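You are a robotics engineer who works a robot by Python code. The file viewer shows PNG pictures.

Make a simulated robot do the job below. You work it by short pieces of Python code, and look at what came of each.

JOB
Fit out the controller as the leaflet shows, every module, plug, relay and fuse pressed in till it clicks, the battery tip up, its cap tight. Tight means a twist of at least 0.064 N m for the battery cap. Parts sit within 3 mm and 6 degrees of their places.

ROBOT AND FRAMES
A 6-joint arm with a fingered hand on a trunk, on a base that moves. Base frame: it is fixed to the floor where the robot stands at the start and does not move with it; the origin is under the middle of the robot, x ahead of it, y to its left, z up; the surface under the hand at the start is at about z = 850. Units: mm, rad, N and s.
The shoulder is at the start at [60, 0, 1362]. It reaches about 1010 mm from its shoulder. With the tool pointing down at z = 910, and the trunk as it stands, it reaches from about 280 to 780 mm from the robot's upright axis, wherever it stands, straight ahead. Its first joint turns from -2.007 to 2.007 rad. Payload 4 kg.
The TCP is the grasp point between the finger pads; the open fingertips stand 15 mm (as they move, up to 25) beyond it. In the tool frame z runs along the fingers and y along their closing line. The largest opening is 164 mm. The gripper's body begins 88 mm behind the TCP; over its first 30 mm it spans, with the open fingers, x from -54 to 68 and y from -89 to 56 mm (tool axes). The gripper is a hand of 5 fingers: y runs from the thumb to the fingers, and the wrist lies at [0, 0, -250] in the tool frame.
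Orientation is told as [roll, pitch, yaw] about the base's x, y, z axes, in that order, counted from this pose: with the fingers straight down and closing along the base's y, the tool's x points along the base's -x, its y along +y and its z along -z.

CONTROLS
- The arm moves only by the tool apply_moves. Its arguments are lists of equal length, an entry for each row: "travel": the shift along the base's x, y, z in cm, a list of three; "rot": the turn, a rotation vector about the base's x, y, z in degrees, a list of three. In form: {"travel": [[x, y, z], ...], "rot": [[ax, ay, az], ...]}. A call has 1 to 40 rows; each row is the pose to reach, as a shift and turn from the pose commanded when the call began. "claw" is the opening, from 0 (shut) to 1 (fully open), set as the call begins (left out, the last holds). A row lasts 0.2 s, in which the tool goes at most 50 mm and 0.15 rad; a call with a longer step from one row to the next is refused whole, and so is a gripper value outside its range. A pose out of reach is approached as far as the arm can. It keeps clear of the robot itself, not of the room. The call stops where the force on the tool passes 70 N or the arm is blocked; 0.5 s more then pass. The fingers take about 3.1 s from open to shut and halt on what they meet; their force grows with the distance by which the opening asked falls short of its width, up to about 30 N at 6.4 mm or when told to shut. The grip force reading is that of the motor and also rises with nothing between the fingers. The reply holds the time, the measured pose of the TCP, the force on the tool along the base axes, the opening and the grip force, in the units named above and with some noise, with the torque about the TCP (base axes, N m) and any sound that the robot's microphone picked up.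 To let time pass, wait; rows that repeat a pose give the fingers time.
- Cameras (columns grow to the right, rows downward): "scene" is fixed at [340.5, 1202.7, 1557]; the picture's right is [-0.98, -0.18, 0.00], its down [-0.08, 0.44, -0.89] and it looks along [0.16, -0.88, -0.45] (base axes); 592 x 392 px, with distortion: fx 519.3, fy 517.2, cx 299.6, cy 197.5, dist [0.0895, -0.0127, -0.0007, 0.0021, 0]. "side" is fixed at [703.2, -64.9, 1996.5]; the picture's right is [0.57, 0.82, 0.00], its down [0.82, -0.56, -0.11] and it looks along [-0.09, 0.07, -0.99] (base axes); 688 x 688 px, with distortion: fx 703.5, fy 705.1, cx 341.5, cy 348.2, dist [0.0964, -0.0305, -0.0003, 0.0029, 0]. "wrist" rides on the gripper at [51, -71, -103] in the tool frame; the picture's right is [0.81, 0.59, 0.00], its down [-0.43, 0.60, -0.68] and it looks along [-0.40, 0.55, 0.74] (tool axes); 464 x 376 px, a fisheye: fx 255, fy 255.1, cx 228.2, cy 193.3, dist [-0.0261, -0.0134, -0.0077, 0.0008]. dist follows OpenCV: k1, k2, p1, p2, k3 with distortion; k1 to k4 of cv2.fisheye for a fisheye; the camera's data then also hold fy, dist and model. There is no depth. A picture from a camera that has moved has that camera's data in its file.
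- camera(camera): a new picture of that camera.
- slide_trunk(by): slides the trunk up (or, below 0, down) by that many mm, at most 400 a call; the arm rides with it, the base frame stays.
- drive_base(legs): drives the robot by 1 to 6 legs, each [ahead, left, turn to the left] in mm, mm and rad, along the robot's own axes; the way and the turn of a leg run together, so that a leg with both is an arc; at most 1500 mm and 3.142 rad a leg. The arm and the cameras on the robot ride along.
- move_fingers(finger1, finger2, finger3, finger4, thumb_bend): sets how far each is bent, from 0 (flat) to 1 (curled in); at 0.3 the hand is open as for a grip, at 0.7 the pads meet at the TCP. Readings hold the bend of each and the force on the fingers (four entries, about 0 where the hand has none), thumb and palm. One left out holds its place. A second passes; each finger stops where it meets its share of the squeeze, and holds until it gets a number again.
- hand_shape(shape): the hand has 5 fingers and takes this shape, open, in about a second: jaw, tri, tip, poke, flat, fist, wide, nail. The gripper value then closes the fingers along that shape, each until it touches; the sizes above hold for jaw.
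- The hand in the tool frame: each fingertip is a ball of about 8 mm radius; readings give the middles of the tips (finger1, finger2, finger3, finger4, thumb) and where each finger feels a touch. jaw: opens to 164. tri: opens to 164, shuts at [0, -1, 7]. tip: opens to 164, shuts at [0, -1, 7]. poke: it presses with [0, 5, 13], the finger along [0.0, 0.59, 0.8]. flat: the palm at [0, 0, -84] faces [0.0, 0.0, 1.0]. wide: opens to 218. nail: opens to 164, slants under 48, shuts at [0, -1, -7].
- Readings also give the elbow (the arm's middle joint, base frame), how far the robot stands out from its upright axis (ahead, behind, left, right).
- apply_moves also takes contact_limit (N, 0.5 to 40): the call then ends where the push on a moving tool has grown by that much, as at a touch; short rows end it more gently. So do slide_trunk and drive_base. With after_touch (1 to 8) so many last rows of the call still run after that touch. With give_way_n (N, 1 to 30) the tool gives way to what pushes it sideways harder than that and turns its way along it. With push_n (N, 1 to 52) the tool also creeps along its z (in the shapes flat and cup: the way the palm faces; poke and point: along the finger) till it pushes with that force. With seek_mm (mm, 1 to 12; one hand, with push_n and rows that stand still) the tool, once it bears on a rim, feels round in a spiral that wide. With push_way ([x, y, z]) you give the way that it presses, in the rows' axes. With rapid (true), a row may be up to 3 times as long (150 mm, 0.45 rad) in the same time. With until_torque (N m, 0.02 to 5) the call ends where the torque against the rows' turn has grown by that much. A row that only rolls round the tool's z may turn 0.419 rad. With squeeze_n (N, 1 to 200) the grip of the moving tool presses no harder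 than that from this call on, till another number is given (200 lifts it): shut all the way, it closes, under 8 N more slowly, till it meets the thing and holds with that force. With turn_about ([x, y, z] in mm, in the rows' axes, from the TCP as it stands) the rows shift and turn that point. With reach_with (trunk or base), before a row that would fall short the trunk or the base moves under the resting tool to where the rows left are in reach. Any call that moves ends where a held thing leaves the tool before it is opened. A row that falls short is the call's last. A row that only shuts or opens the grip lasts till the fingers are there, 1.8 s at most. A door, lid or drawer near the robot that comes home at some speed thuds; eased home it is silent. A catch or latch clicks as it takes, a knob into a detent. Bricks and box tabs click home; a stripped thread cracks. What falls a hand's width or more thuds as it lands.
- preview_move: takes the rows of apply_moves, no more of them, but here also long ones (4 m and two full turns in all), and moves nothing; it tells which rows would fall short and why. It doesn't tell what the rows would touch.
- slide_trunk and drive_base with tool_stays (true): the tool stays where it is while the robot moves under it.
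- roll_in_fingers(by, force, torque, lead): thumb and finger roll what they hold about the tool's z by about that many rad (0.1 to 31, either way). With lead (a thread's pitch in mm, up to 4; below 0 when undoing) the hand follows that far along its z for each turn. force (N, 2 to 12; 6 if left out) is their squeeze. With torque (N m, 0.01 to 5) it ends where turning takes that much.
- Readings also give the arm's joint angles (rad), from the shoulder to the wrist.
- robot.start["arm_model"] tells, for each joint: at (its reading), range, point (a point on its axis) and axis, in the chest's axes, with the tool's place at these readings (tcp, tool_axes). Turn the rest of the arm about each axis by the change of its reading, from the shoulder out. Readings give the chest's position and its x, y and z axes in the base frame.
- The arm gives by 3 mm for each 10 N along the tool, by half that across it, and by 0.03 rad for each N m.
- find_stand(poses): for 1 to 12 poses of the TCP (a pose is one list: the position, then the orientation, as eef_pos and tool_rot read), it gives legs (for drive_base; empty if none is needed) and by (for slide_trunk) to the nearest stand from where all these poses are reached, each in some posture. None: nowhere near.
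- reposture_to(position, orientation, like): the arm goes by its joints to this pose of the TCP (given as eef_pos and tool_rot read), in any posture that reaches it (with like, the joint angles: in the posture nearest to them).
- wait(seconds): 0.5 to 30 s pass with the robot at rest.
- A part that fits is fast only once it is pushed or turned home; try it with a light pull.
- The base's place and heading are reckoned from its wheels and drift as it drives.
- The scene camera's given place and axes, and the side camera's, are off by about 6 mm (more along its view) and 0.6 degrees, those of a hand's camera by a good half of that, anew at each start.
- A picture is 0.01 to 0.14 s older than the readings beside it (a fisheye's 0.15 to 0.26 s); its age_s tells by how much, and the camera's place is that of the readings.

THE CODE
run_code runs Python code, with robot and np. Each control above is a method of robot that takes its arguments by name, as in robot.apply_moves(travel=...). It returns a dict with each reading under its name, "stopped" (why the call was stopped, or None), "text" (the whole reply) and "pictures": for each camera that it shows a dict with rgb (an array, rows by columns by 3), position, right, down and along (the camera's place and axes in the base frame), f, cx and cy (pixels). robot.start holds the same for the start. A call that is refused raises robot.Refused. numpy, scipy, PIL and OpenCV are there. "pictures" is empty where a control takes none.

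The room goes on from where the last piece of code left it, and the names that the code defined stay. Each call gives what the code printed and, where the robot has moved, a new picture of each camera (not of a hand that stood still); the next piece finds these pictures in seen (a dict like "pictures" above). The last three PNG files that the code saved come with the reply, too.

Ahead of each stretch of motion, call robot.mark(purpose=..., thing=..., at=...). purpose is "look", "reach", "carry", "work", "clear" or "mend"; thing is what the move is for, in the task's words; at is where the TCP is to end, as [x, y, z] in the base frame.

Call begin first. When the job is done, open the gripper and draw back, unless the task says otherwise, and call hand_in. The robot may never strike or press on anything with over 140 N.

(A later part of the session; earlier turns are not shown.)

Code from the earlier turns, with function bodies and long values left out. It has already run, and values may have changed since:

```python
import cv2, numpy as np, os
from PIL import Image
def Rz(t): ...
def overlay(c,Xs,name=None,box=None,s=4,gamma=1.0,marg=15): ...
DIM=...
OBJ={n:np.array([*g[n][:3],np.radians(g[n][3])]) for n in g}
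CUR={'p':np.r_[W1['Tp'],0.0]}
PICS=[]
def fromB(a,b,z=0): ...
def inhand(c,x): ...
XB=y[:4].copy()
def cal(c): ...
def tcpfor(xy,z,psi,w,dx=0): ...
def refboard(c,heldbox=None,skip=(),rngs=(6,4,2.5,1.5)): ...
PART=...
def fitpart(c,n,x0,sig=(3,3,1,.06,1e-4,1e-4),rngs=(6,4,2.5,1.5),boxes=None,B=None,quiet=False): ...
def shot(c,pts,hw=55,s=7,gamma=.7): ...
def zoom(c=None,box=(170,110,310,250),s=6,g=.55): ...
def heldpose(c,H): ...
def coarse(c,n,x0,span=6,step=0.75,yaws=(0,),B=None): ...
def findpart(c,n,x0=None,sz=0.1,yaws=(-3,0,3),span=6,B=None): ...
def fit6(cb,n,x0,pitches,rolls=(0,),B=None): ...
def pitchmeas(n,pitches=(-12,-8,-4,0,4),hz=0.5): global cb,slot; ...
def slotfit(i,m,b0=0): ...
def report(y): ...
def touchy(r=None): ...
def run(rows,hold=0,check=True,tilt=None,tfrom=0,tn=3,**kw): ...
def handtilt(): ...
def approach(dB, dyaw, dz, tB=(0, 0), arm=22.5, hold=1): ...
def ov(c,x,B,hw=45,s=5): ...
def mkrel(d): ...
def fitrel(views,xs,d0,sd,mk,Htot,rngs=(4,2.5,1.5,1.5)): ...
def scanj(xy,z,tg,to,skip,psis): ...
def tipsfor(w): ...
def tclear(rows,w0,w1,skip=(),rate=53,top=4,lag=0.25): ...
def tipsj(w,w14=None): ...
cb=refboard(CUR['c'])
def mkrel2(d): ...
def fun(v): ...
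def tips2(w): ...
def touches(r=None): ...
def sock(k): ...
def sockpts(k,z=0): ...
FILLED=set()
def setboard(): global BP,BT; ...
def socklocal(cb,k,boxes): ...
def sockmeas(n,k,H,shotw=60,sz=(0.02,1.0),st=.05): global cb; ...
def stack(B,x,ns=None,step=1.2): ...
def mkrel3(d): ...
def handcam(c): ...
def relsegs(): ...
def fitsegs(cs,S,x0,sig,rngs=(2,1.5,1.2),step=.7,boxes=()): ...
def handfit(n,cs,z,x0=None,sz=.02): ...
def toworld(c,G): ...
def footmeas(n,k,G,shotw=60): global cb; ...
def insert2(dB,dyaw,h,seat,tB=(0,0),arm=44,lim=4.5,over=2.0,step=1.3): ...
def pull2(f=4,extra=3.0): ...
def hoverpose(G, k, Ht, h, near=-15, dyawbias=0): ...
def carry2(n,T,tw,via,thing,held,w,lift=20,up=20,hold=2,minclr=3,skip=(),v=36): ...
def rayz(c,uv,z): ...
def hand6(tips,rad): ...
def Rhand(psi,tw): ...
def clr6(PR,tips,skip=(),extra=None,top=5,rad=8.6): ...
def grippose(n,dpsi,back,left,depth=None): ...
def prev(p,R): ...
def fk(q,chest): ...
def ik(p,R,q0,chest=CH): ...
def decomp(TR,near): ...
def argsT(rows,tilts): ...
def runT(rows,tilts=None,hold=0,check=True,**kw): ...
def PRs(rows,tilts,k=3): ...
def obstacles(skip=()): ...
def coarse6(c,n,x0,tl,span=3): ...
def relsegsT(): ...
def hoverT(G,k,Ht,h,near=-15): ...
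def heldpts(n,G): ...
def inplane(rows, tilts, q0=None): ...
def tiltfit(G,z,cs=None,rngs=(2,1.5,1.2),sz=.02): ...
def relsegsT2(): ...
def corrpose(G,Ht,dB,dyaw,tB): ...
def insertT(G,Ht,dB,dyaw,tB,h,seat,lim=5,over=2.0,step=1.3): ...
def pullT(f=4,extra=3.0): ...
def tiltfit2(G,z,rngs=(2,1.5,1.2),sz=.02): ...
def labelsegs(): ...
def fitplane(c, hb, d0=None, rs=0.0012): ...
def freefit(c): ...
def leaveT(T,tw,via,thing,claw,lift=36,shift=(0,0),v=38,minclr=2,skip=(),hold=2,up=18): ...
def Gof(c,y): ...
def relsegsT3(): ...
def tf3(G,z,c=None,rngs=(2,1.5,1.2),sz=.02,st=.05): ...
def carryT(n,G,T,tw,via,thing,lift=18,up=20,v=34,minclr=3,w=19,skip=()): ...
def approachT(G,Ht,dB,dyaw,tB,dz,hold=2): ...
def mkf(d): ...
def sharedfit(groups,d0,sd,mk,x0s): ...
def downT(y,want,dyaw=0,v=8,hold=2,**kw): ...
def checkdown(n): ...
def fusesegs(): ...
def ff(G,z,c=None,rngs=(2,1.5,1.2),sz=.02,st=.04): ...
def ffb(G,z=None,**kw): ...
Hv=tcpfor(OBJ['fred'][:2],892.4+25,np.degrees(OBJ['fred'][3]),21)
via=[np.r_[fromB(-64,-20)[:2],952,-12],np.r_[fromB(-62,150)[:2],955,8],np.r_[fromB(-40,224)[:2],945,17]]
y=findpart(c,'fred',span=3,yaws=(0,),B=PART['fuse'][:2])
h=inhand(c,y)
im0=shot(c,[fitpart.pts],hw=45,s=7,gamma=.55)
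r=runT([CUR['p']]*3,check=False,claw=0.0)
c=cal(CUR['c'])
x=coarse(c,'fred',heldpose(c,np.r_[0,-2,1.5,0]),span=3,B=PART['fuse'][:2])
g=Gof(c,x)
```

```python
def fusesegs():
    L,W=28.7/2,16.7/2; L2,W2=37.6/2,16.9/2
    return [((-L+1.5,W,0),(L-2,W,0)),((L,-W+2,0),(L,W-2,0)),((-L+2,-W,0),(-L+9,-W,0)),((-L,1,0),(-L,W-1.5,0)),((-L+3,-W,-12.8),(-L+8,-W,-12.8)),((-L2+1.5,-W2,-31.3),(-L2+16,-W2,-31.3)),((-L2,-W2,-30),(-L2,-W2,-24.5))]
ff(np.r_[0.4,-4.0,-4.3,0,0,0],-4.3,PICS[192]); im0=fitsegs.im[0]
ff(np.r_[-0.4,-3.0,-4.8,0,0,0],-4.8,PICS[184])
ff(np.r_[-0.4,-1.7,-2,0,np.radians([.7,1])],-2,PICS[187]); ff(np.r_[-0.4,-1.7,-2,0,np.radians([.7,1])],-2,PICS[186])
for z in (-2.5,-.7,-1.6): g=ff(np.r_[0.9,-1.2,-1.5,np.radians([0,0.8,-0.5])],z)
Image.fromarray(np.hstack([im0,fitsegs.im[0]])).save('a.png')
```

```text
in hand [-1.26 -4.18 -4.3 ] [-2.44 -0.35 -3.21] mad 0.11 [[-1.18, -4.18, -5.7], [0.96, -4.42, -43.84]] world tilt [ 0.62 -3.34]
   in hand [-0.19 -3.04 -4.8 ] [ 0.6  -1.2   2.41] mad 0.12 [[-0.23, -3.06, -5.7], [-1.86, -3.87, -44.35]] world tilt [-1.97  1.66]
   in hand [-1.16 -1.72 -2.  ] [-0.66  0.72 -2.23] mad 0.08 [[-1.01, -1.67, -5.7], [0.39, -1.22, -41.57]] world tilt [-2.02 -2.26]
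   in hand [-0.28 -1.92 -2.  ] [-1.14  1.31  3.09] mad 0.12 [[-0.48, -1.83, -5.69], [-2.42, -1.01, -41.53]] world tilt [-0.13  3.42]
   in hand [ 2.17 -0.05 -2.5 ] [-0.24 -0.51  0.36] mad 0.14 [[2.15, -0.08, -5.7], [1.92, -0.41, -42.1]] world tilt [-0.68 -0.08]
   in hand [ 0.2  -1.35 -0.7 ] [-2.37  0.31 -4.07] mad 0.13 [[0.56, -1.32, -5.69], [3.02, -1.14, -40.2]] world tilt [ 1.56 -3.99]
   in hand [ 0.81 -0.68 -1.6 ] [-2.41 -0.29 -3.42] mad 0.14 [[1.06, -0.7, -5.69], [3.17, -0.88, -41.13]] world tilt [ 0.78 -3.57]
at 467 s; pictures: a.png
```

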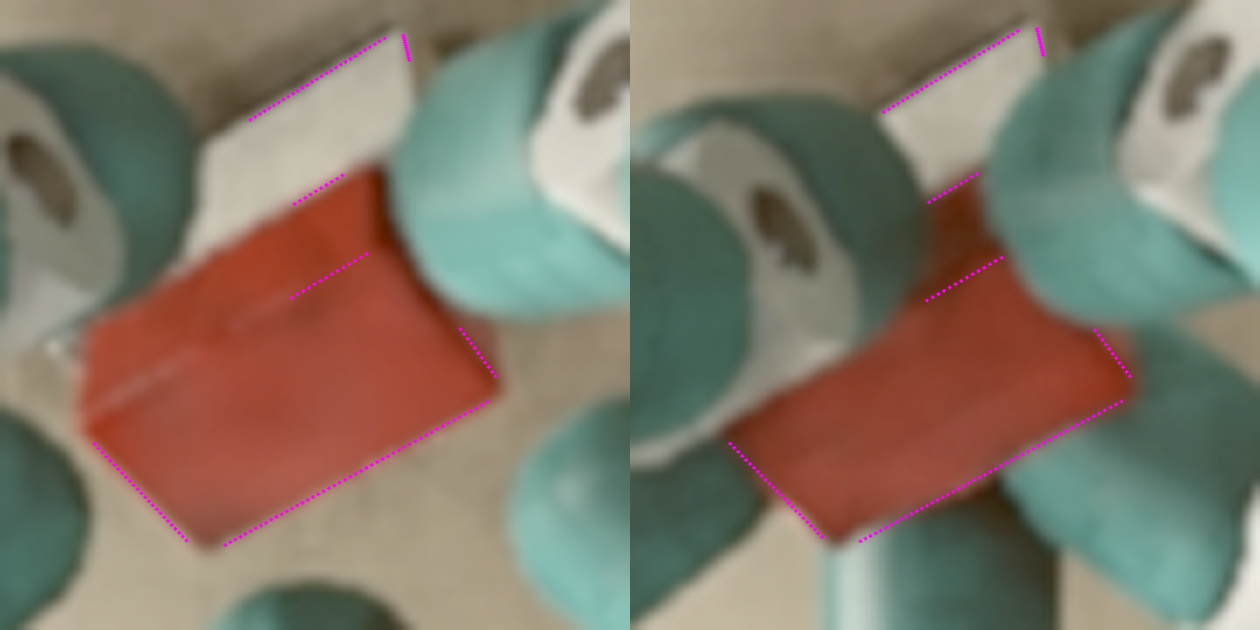

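```python
G=np.r_[0.9,-1.7,-0.7,np.radians([0.3,1.4,-0.4])]
T,tw=hoverT(G,'F2',39.6,6.0)
via=[np.r_[fromB(-48,205)[:2],962,15],np.r_[fromB(-64,100)[:2],970,3],np.r_[fromB(-64,-60)[:2],968,-12],np.r_[fromB(-62,-98)[:2],955,-15]]
r=carryT('fred',G,T,tw,via,'red fuse to F2',lift=34,up=16,minclr=4,v=36)
def fusesegs():
    L,W=28.7/2,16.7/2; L2,W2=37.6/2,16.9/2
    return [((-L+1.5,W,0),(L-2,W,0)),((L,-W+2,0),(L,W-2,0)),((-L+2,-W,0),(-L+9,-W,0)),((-L,1,0),(-L,W-1.5,0)),((-L+3,-W,-12.8),(-L+8,-W,-12.8)),((-L2+1.5,-W2,-31.3),(-L2+16,-W2,-31.3)),((-L2,-W2+.8,-31.3),(-L2,-W2+3,-31.3))]
if r is not None:
    g=ffb(G,rngs=(1.5,1.2,1.2),st=.02); m=footmeas('fred','F2',g)
    Image.fromarray(np.hstack([zoom(CUR['c'],(203,105,263,165),s=10,g=.5),zoom(PICS[187],(203,105,263,165),s=10,g=.5),cv2.resize(fitsegs.im[0],(600,600))])).save('b.png')
```

```text
[521.61  10.52 918.75 -15.4 ] [-1.24  0.76] 14 [('board', (6.0, 'held', 39)), ('fgreen', (12.1, 'f3', 39)), ('pgreen', (12.5, 'f4', 39)), ('v010', (14.3, 'f4', 39)), ('or1', (17.1, 'held', 11))]
   q5 [ 0.    0.    0.    0.01  0.03 -0.01 -0.   -0.    0.    0.01  0.02  0.04  0.05  0.06] 
   q6 [ 0.13  0.14  0.11  0.07  0.01 -0.04 -0.08 -0.12 -0.15 -0.18 -0.19 -0.21 -0.24 -0.25] q4max 2.35
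t 470.3 pos [522.2, 9.3, 919.3] rot [ -1.32   0.46 -15.47] F [-0.3, 0.0, -0.1] T [0.0, -0.01, 0.0] w 20.6 gf 22.2 ff [18.9, 17.8, 14.9, 19.1, 25.3, 0.0] stopped None
   > mean force: [0.29, -0.27, -0.53]
   > touch: [[14.7, -6.2, 4.5], [8.4, 6.7, 6.4], [-8.1, 7.0, 5.2], [-15.7, -6.4, 5.4], [-0.1, -10.7, 6.0]]
   > joints allow a turn about the tool's z of: [4.712, -1.222]
   cam-derived [521.96   8.92 920.65 -15.37] tilt [-1.11  0.78] pic 195
   psi -15.37 tilt [-1.11  0.78] q [0.312, 1.131, 0.0, 2.253, 0.096, -0.237, -1.707]
   in hand [ 0.29 -2.18 -0.7 ] [-0.74  0.34 -2.36] mad 0.08 [[0.5, -2.15, -5.7], [1.92, -1.95, -40.27]] world tilt [-1.41 -1.59]
   board fit: cam shift [ 0.47 -0.63 -1.86] [0.03 0.02 0.07] n 570 mad 0.25
   socket local [-0.11  0.05] 0.16 mad 0.12 95
      {'foot': array([ 2.86, -2.34,  6.09]), 'top': array([ 0.87, -2.46, 45.64]), 'dyaw': np.float64(-0.9091292124983852), 'tB': array([ 0.18, -2.88])} 
      touch [-0.5  -1.92 -0.2  -1.42 30.4  17.55]
at 470 s; pictures: scene, wrist, side, a.png, b.png
```

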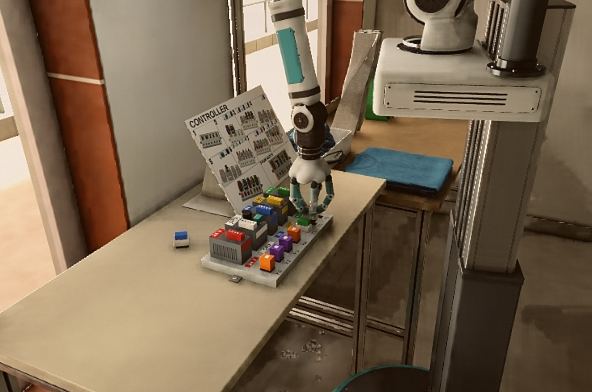

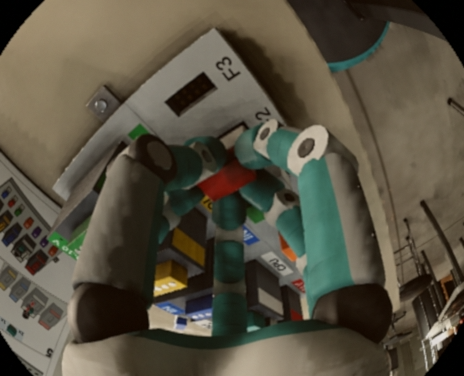

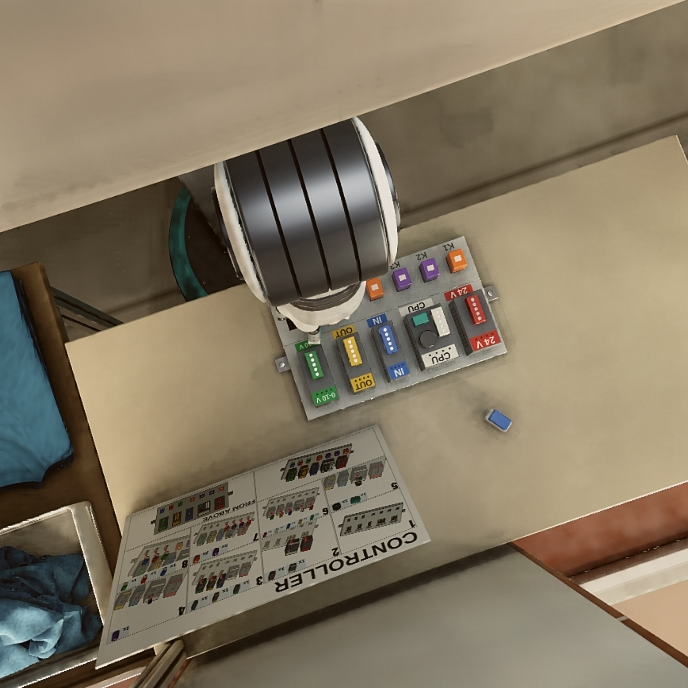

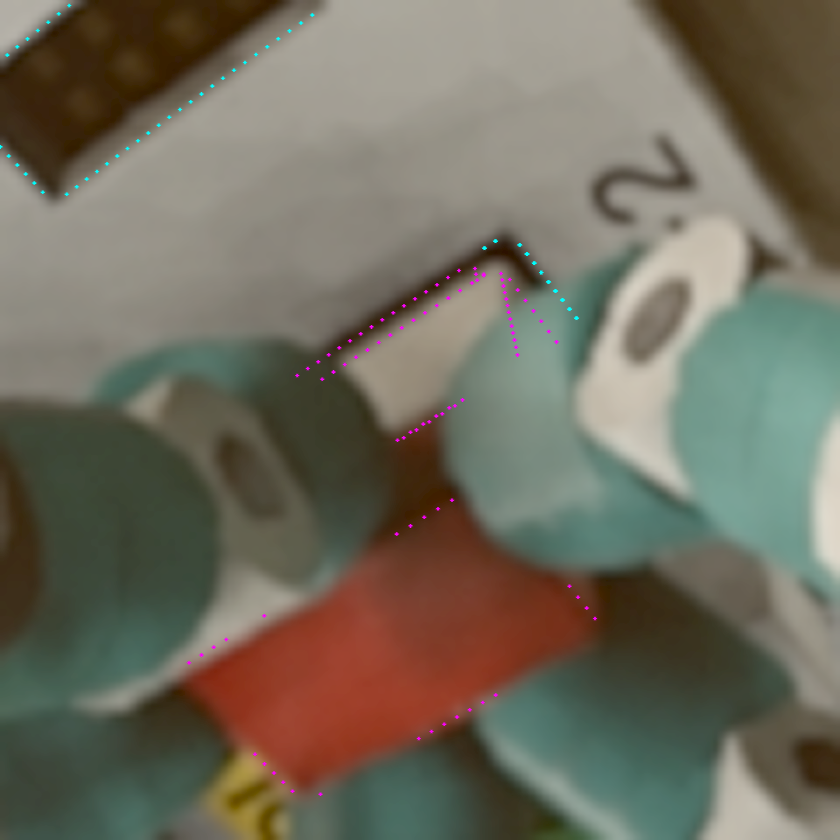

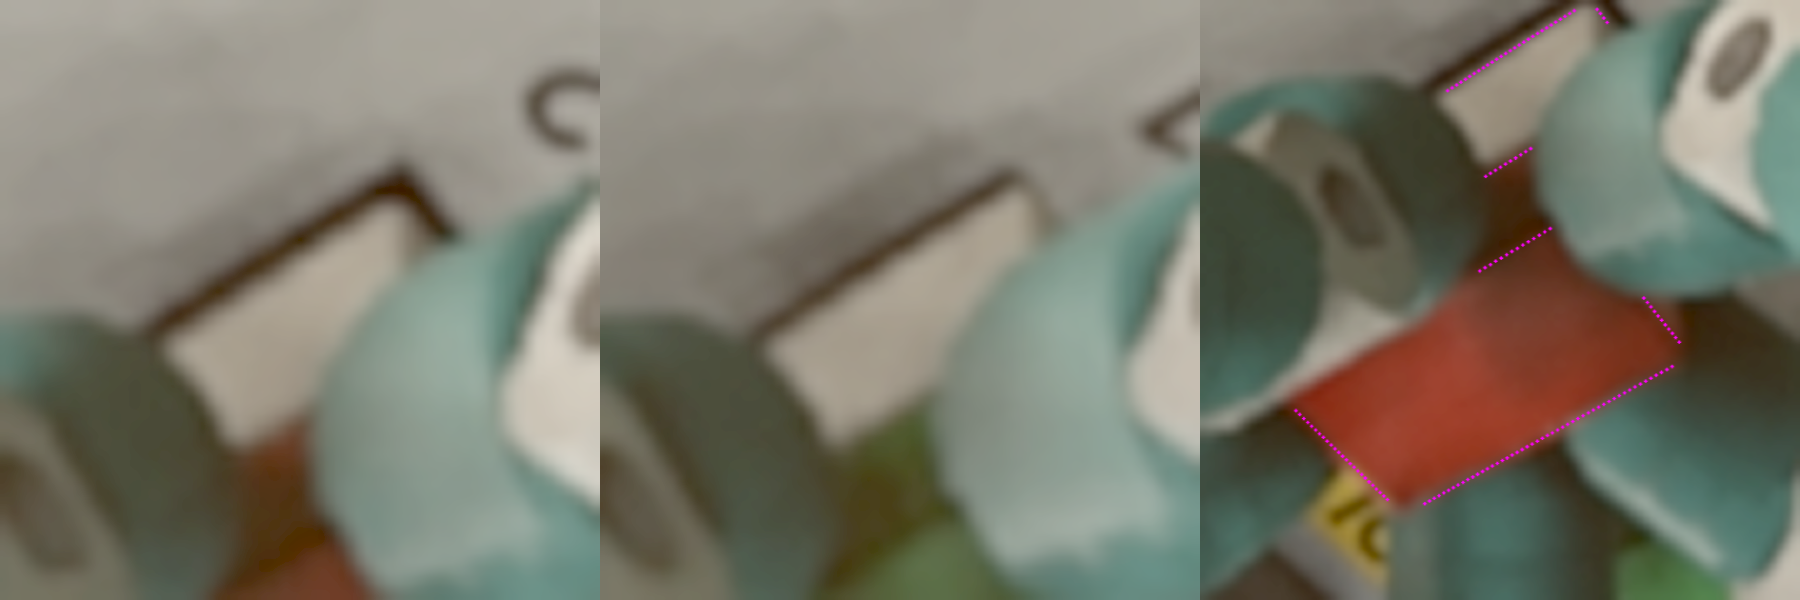

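```python
G=np.r_[0.6,-2.1,-0.7,np.radians([0,1.5,-1.0])]
robot.mark(purpose='work',thing='red fuse into F2',at=[522.,12.,904.])
r=insertT(G,39.6,(-1.6,2.2),0.3,(0,0.5),6.1,8,lim=5)
m=footmeas('fred','F2',G)
```

```text
t 472.7 pos [521.7, 12.4, 910.8] rot [ -1.66   1.03 -15.47] F [1.0, 1.7, -1.0] T [0.01, -0.02, 0.02] w 20.3 gf 22.0 ff [19.5, 17.7, 15.5, 20.1, 27.0, 0.0] stopped stopped in row 9: the force on the tool changed by as much as was asked; the commanded pose now lies on the row's line, as far along as the tool got
   > touch: [[14.9, -5.7, 5.3], [8.4, 7.3, 6.0], [-8.5, 6.9, 5.3], [-16.1, -7.1, 4.5], [-0.3, -11.5, 6.4]]
   > joints allow a turn about the tool's z of: [4.712, -1.222]
   > stopped in row 9: the force on the tool changed by as much as was asked; the commanded pose now lies on the row's line, as far along as the tool got
   cam-derived [522.39  11.21 911.48 -15.45] tilt [-1.23  1.35] pic 196
   psi -15.43 tilt [-1.23  1.35] q [0.298, 1.155, 0.0, 2.232, 0.117, -0.232, -1.716]
   sunk 9.2 of 14.1 no sound
   board fit: cam shift [ 0.04 -0.41 -1.07] [0.07 0.03 0.17] n 535 mad 0.19
   socket local [0.27 0.18] -0.36 mad 0.37 110
      {'foot': array([ 0.14, -0.09, -2.34]), 'top': array([ 0.15, -0.1 , 37.26]), 'dyaw': np.float64(-0.1697056284098295), 'tB': array([0.02, 0.02])} 
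      touch [-0.6  -2.2  -0.05 -1.92 31.   18.6 ]
at 473 s; pictures: scene, wrist, side, a.png
```

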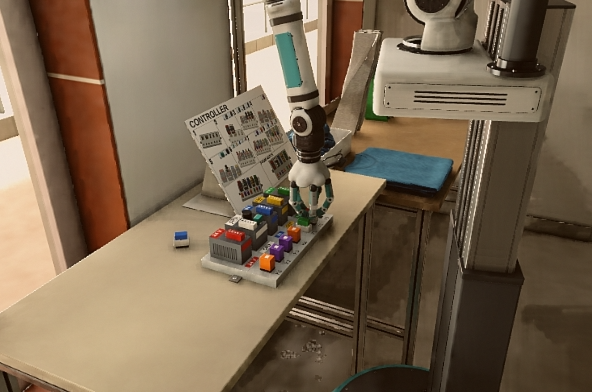

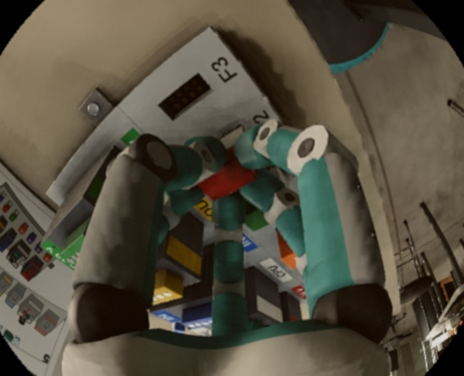

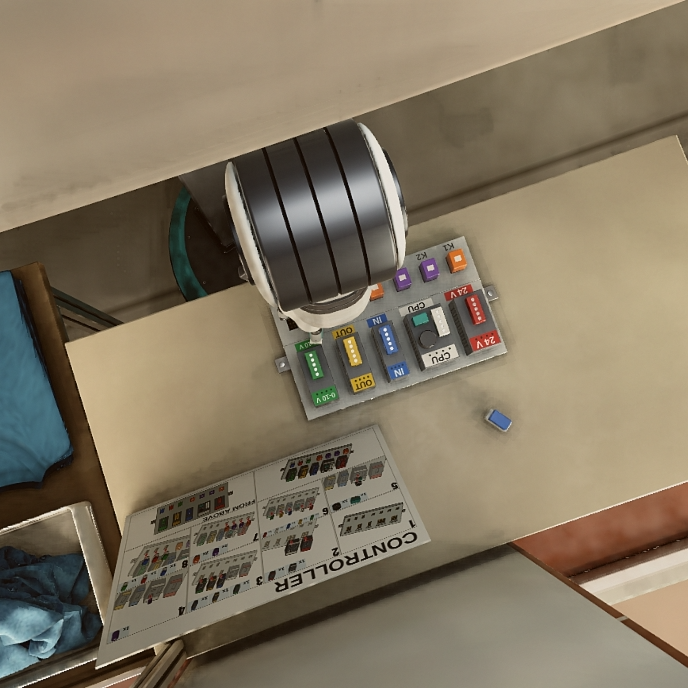

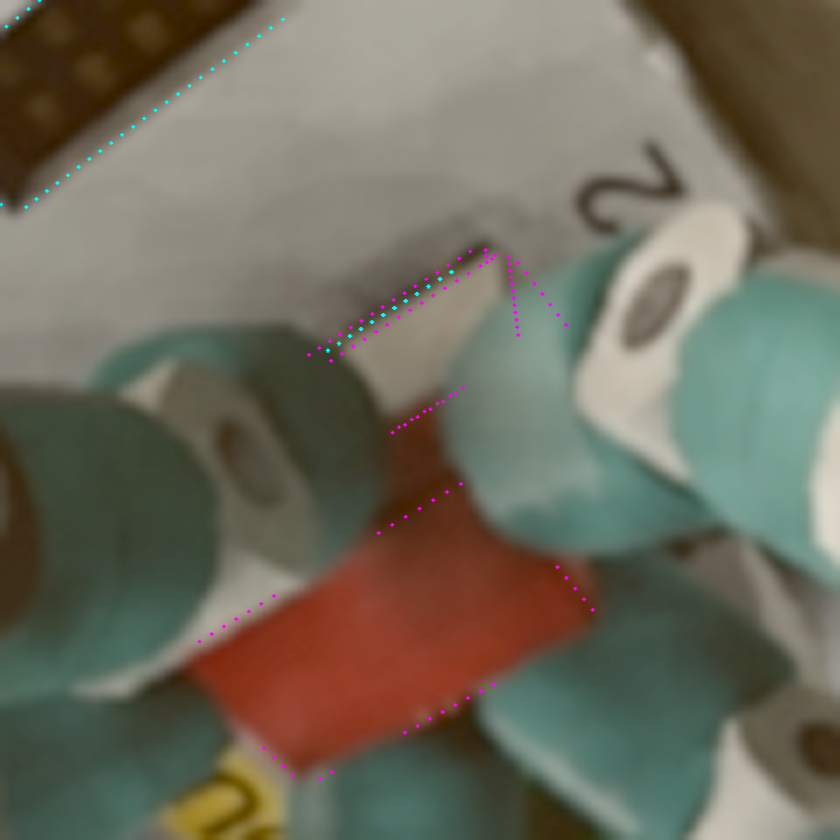

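```python
r=insertT(G,39.6,(0.2,0.4),0,(0,0),0,5.2,lim=21,over=8,step=1.6)
if 'snap' in r['text']:
    r=pullT()
m=footmeas('fred','F2',G)
```

```text
t 474.8 pos [522.9, 12.3, 904.1] rot [ -1.78   0.63 -15.53] F [-1.7, -2.5, 20.1] T [-0.16, -0.1, -0.04] w 20.8 gf 21.9 ff [21.0, 18.3, 16.0, 28.3, 26.4, 0.1] stopped None
   > touch: [[14.6, -5.9, 5.0], [8.4, 7.3, 6.2], [-8.4, 6.4, 5.0], [-15.8, -4.6, 7.3], [0.2, -11.4, 6.1]]
   > joints allow a turn about the tool's z of: [4.712, -1.222]
   > heard: snap
   cam-derived [523.05  12.87 904.17 -15.51] tilt [-1.38  1.07] pic 197
   psi -15.50 tilt [-1.38  1.07] q [0.297, 1.18, 0.0, 2.217, 0.119, -0.246, -1.712]
   sunk 7.3 of 5.2 SNAP
t 476.5 pos [522.7, 11.9, 904.6] rot [ -1.6    0.92 -15.36] F [0.1, -1.1, -1.1] T [-0.02, -0.02, -0.01] w 20.7 gf 21.5 ff [17.6, 17.7, 16.0, 19.5, 22.3, 0.1] stopped stopped in row 6: the force on the tool changed by as much as was asked; the commanded pose now lies on the row's line, as far along as the tool got
   > touch: [[14.3, -5.5, 4.1], [7.7, 8.0, 5.6], [-7.0, 7.5, 3.8], [-15.2, -6.4, 5.5], [0.2, -10.8, 6.2]]
   > joints allow a turn about the tool's z of: [4.712, -1.222]
   > stopped in row 6: the force on the tool changed by as much as was asked; the commanded pose now lies on the row's line, as far along as the tool got
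   cam-derived [521.72  11.4  904.58 -15.45] tilt [-1.29  1.39] pic 198
   psi -15.43 tilt [-1.29  1.39] q [0.298, 1.176, 0.0, 2.218, 0.119, -0.241, -1.716]
   rose 0.42 Fz -1.1
   board fit: cam shift [ 0.24 -0.65 -0.53] [ 0.03 -0.08  0.16] n 520 mad 0.19
   socket local [-0.04  0.08] 0.01 mad 0.18 68
      {'foot': array([ 0.06, -0.22, -8.69]), 'top': array([ 0.01, -0.18, 30.91]), 'dyaw': np.float64(-0.1722591498592152), 'tB': array([-0.06, -0.07])} 
      touch [-0.45 -1.53 -0.25 -1.25 29.5  18.55]
at 476 s; pictures: scene, wrist, side, a.png
```

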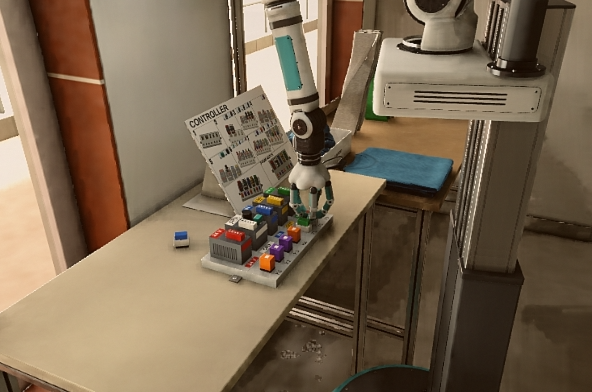

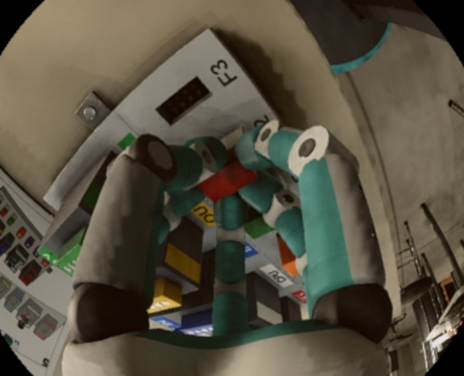

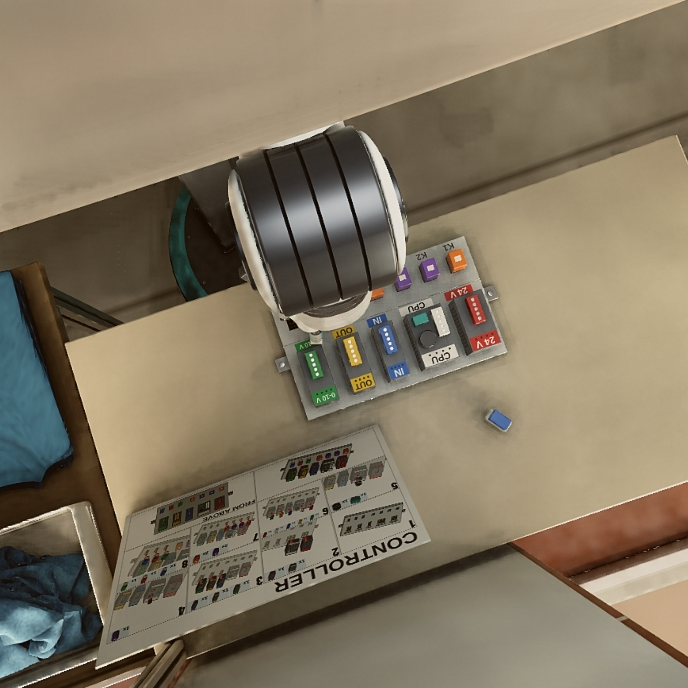

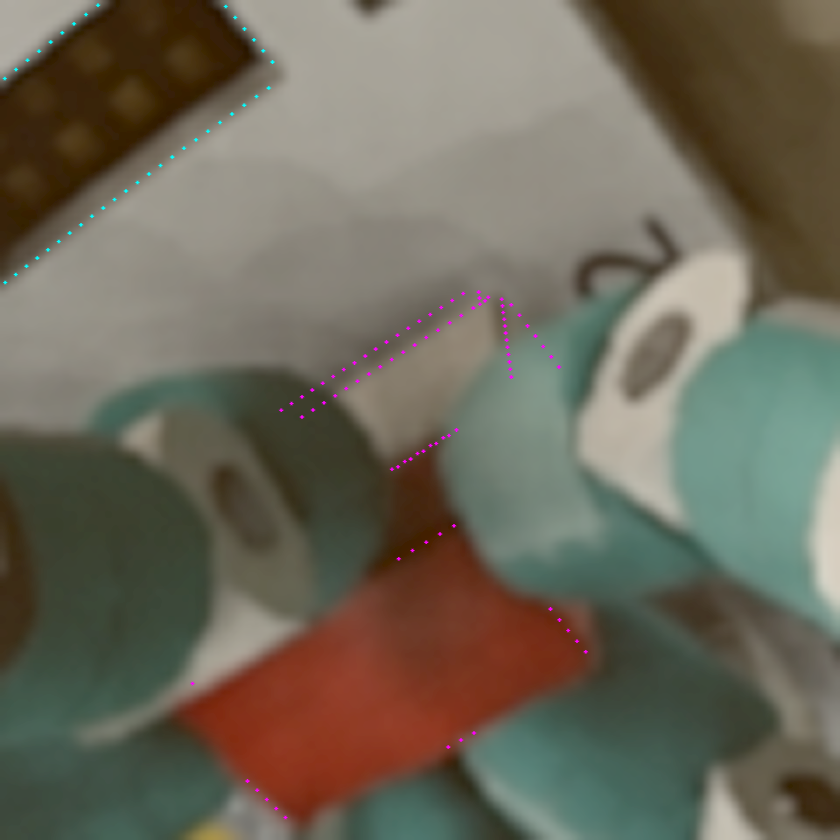

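```python
OBJ['fred']=np.r_[sock('F2')+[0,0,31.5],XB[3]]; FILLED.add('F2'); setboard(); DIM['fred']=(29.5,17.5,31.5)
Hv=tcpfor(OBJ['fblue'][:2],892.4+25,np.degrees(OBJ['fblue'][3]),21)
via=[np.r_[fromB(-45,-82)[:2],980,-12],np.r_[fromB(80,20)[:2],988,5],np.r_[fromB(180,100)[:2],960,19]]
r=leaveT(Hv,np.zeros(2),via,'blue fuse for F3',37,lift=34,shift=(-0.3,-2.0),up=16,v=36)
if r is not None:
    c=cal(CUR['c']); y=findpart(c,'fblue',span=5,yaws=(-3,0,3),B=PART['fuse'][:2]); h=inhand(c,y)
    Image.fromarray(shot(c,[fitpart.pts],hw=60,s=7)).save('a.png')
```

```text
16 [('fgreen', (8.6, 'f3', 0)), ('fred', (9.4, 'f4', 0)), ('pgreen', (12.9, 'f4', 0)), ('v010', (13.4, 'f4', 0)), ('fblue', (14.1, 'f1', 38))]
   q5 [ 0.06  0.06  0.05  0.03  0.    0.    0.01  0.    0.   -0.01 -0.01 -0.01  0.    0.    0.    0.  ] 
   q6 [-0.24 -0.25 -0.23 -0.2  -0.13 -0.06  0.01  0.07  0.14  0.21  0.27  0.33  0.39  0.44  0.46  0.46]
t 481.1 pos [827.6, 151.0, 914.9] rot [-0.11  0.   21.2 ] F [0.7, 0.1, -0.4] T [0.01, -0.01, -0.01] w 37.4 gf 0.1 ff [0.0, 0.1, 0.1, 0.0, 0.0, 0.0] stopped None
   > mean force: [0.26, 0.01, -0.18]
   > joints allow a turn about the tool's z of: [4.887, -1.047]
   cam-derived [827.3  150.38 915.7   21.11] tilt [ 0.06 -0.04] pic 199
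   psi 21.11 tilt [ 0.06 -0.04] q [-0.089, 1.306, 0.0, 1.374, 0.002, 0.461, -1.854]
   fblue [827.88 149.22 889.9 ] [21.54  0.    0.  ] mad 0.16 105 | hand [-0.1  -1.31 25.8   0.43] | board [196.63 114.91  17.41]
at 481 s; pictures: scene, wrist, side, a.png
```

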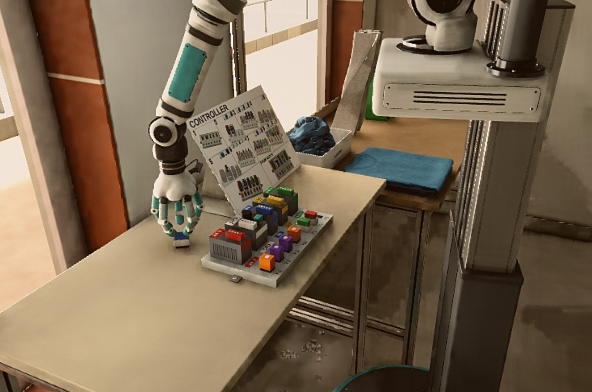

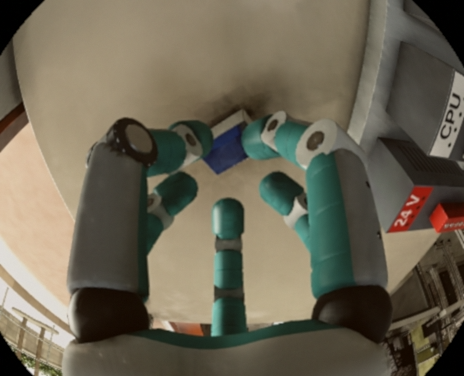

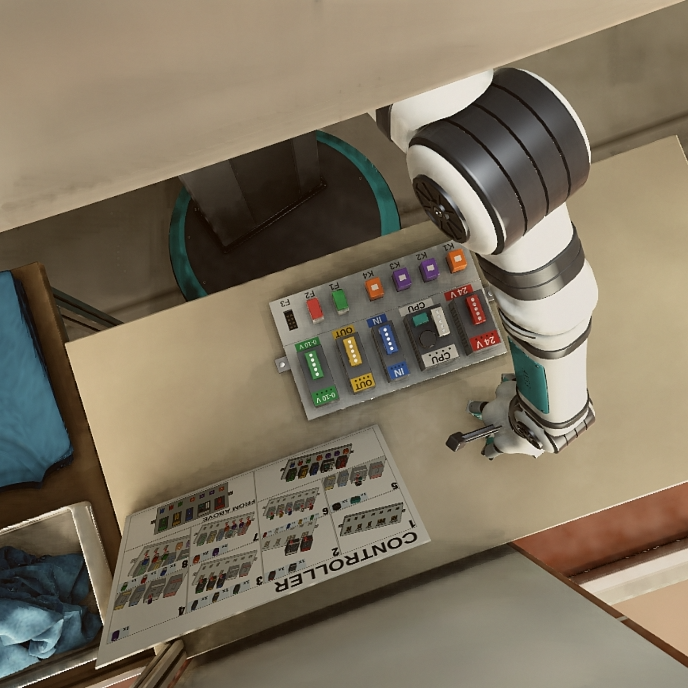

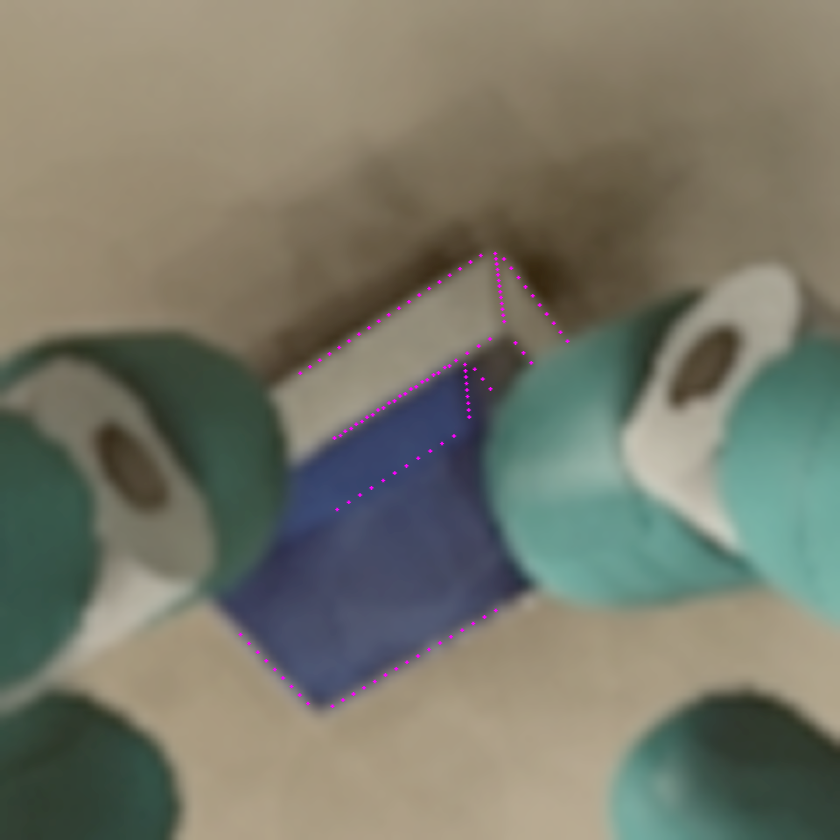

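```python
OBJ['fblue']=y[:4].copy()
r=downT(y,[0,-1.2,2.0],dyaw=h[3]*0.8,hold=2)
c=cal(CUR['c']); y=findpart(c,'fblue',span=3,yaws=(0,),B=PART['fuse'][:2]); h=inhand(c,y); im0=shot(c,[fitpart.pts],hw=45,s=7,gamma=.55); ipre=len(PICS)-1
gpre=ff(Gof(c,y),-h[2])
if abs(h[0])<1.6 and abs(h[1]+2.1)<1.6 and 0.8<h[2]<4.0:
    r=runT([CUR['p']]*3,check=False,claw=0.0); print(r['fingertips'],touches())
    G=ffb(np.r_[0.3,-1.6,-1.0,0,np.radians([1.6,0])],rngs=(2.5,1.5,1.2),st=.025)
Image.fromarray(np.hstack([im0,fitsegs.im[0]])).save('a.png')
```

```text
t 482.5 pos [826.0, 151.0, 893.3] rot [ 0.11  0.11 21.6 ] F [0.4, 0.3, -0.1] T [0.01, -0.02, -0.03] w 37.4 gf 0.2 ff [0.0, 0.0, 0.1, 0.0, 0.1, 0.0] stopped None
   > mean force: [-0.01, 0.19, -0.2]
   > joints allow a turn about the tool's z of: [4.887, -1.047]
   cam-derived [825.89 150.94 892.37  21.61] tilt [-0.01  0.06] pic 200
   psi 21.61 tilt [-0.01  0.06] q [-0.089, 1.365, 0.0, 1.323, 0.0, 0.454, -1.859]
   fblue [826.57 148.46 889.85] [20.62 -0.    0.  ] mad 0.17 122 | hand [ 0.29 -2.56  2.52 -0.99] | board [195.56 113.83  17.36]
   in hand [ 0.05 -2.56 -2.52] [0.54 0.23 2.27] mad 0.11 [[-0.07, -2.54, -5.7], [-1.52, -2.4, -42.09]] world tilt [-0.63  2.26]
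t 484.3 pos [826.0, 151.1, 893.2] rot [ 0.11  0.11 21.6 ] F [-0.1, 0.5, -0.4] T [-0.01, 0.04, 0.03] w 21.4 gf 21.9 ff [22.9, 14.2, 17.6, 21.0, 19.5, 0.0] stopped None
   > mean force: [0.18, -0.18, -0.03]
   > touch: [[16.6, -6.1, 7.0], [8.2, 8.0, 5.4], [-7.0, 7.6, 5.9], [-15.4, -5.7, 7.4], [0.0, -10.4, 4.7]]
   > joints allow a turn about the tool's z of: [4.887, -1.047]
   cam-derived [825.82 150.94 892.37  21.6 ] tilt [-0.01  0.06] pic 201
   psi 21.60 tilt [-0.01  0.06] q [-0.089, 1.365, 0.0, 1.323, 0.0, 0.452, -1.859]
[[20.6, -5.7, 6.2], [7.7, 12.6, 5.0], [-7.5, 12.7, 6.2], [-20.1, -6.8, 5.9], [0.3, -14.4, 5.1]] [ 0.6  -1.3   0.25 -0.88 32.   18.2 ]
   in hand [ 0.58 -1.98 -1.  ] [-0.53  0.79  1.18] mad 0.13 [[0.49, -1.91, -5.7], [-0.23, -1.43, -40.59]] world tilt [0.3  1.45]
at 484 s; pictures: scene, wrist, side, a.png
```

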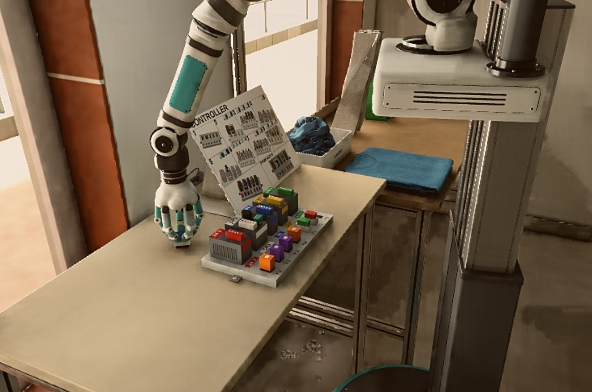

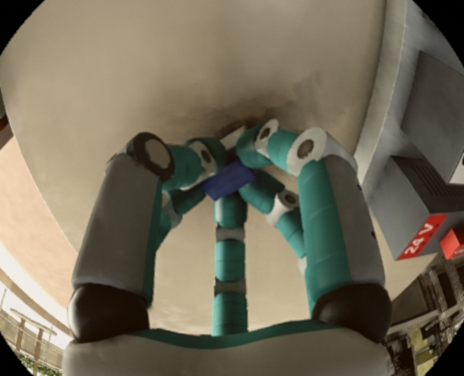

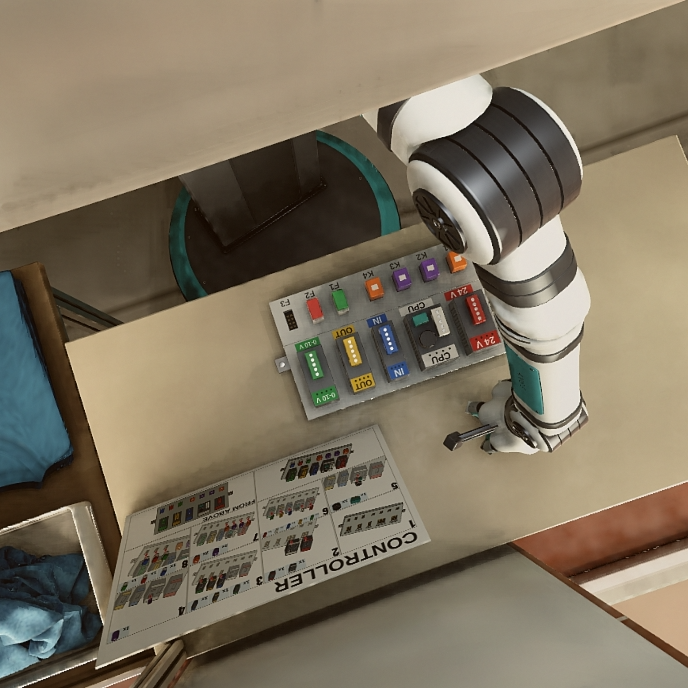

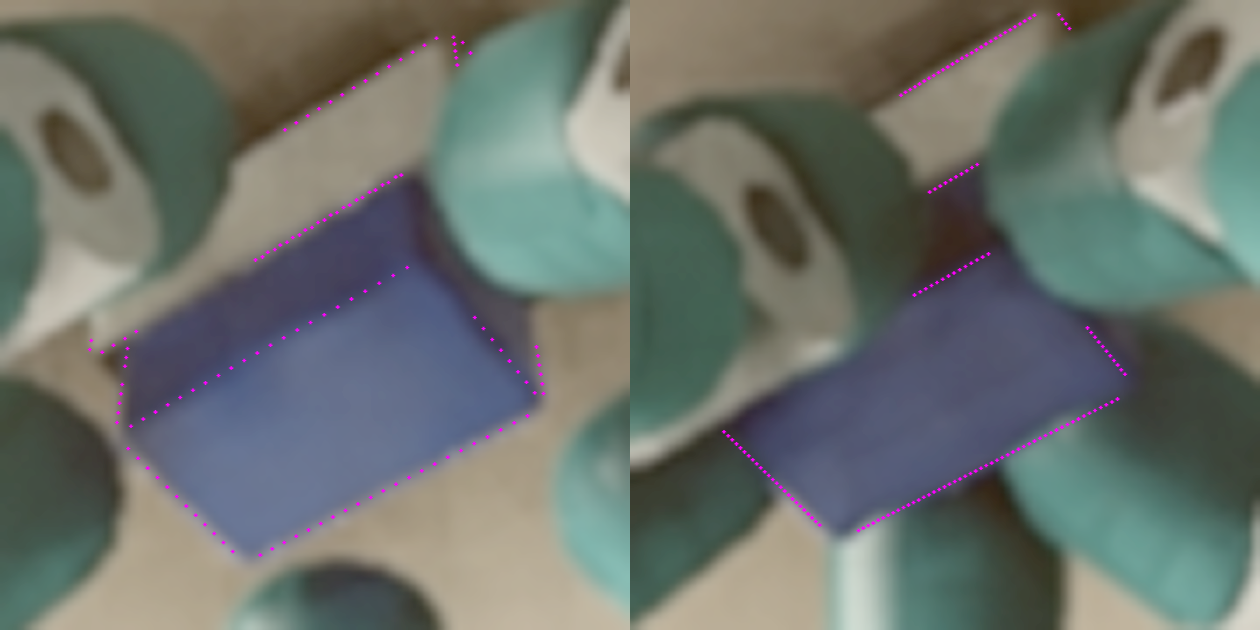

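```python
G=np.r_[0.4,-2.3,-1.0,np.radians([-0.3,1.3,-0.8])]
T,tw=hoverT(G,'F3',39.6,6.0); T[:2]+=(Rz(XB[3])@np.array([-0.5,1.5,0]))[:2]
via=[np.r_[fromB(160,80)[:2],985,16],np.r_[fromB(80,0)[:2],1006,5],np.r_[fromB(-15,-95)[:2],1002,-9],np.r_[fromB(-60,-139)[:2],962,-15]]
r=carryT('fblue',G,T,tw,via,'blue fuse to F3',lift=30,up=16,minclr=4,v=36)
if r is not None:
    g=ffb(G,rngs=(1.5,1.2,1.2),st=.02); m=footmeas('fblue','F3',g)
    Image.fromarray(np.hstack([zoom(CUR['c'],(203,105,263,165),s=10,g=.5),zoom(PICS[195],(203,105,263,165),s=10,g=.5),cv2.resize(fitsegs.im[0],(600,600))])).save('b.png')
    Image.fromarray(overlay(cb,[refboard.pts],None,box=(0,0,330,220),s=3,gamma=.7)).save('c.png')
```

```text
[511.21 -28.   919.04 -14.8 ] [-1.05  1.11] 15 [('board', (6.0, 'held', 42)), ('fred', (10.5, 'f3', 42)), ('v010', (13.9, 'f4', 42)), ('pyel', (16.4, 'held', 29)), ('pgreen', (17.2, 'f4', 42))]
   q5 [ 0.    0.    0.   -0.   -0.01 -0.02 -0.01 -0.    0.   -0.    0.    0.    0.02  0.04  0.05] 
   q6 [ 0.45  0.44  0.42  0.38  0.33  0.27  0.22  0.16  0.09  0.03 -0.03 -0.11 -0.18 -0.21 -0.23] q4max 2.32
t 488.0 pos [511.9, -28.0, 916.4] rot [ -1.09   0.8  -14.55] F [-0.5, -1.1, -0.4] T [0.01, 0.0, 0.05] w 21.6 gf 22.5 ff [22.5, 14.2, 17.2, 23.2, 22.5, 0.0] stopped None
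   > mean force: [0.18, -0.1, -0.6]
   > touch: [[15.9, -5.9, 6.7], [7.8, 7.0, 5.0], [-7.4, 5.4, 6.0], [-15.3, -5.6, 6.5], [0.1, -11.3, 4.7]]
   > joints allow a turn about the tool's z of: [4.887, -1.047]
   cam-derived [511.56 -28.46 916.8  -14.41] tilt [-0.9   0.99] pic 202
   psi -14.40 tilt [-0.9   0.99] q [0.456, 1.136, 0.0, 2.238, 0.098, -0.223, -1.869]
   in hand [ 0.4  -2.92 -1.  ] [-1.08  1.16  0.27] mad 0.12 [[0.37, -2.82, -5.7], [0.21, -2.11, -40.59]] world tilt [0.3  0.96]
   board fit: cam shift [ 0.1  -1.8   0.05] [-0.02  0.12  0.08] n 303 mad 0.18
   socket local [ 0.01 -0.39] 0.04 mad 0.04 57
      {'foot': array([ 0.44, -0.03,  3.83]), 'top': array([ 0.53, -0.78, 43.42]), 'dyaw': np.float64(-0.3030337832034746), 'tB': array([1.09, 0.13])} 
      touch [ 0.3  -2.55  0.7  -2.38 31.2  17.5 ]
at 488 s; pictures: scene, wrist, side, a.png, b.png, c.png
```

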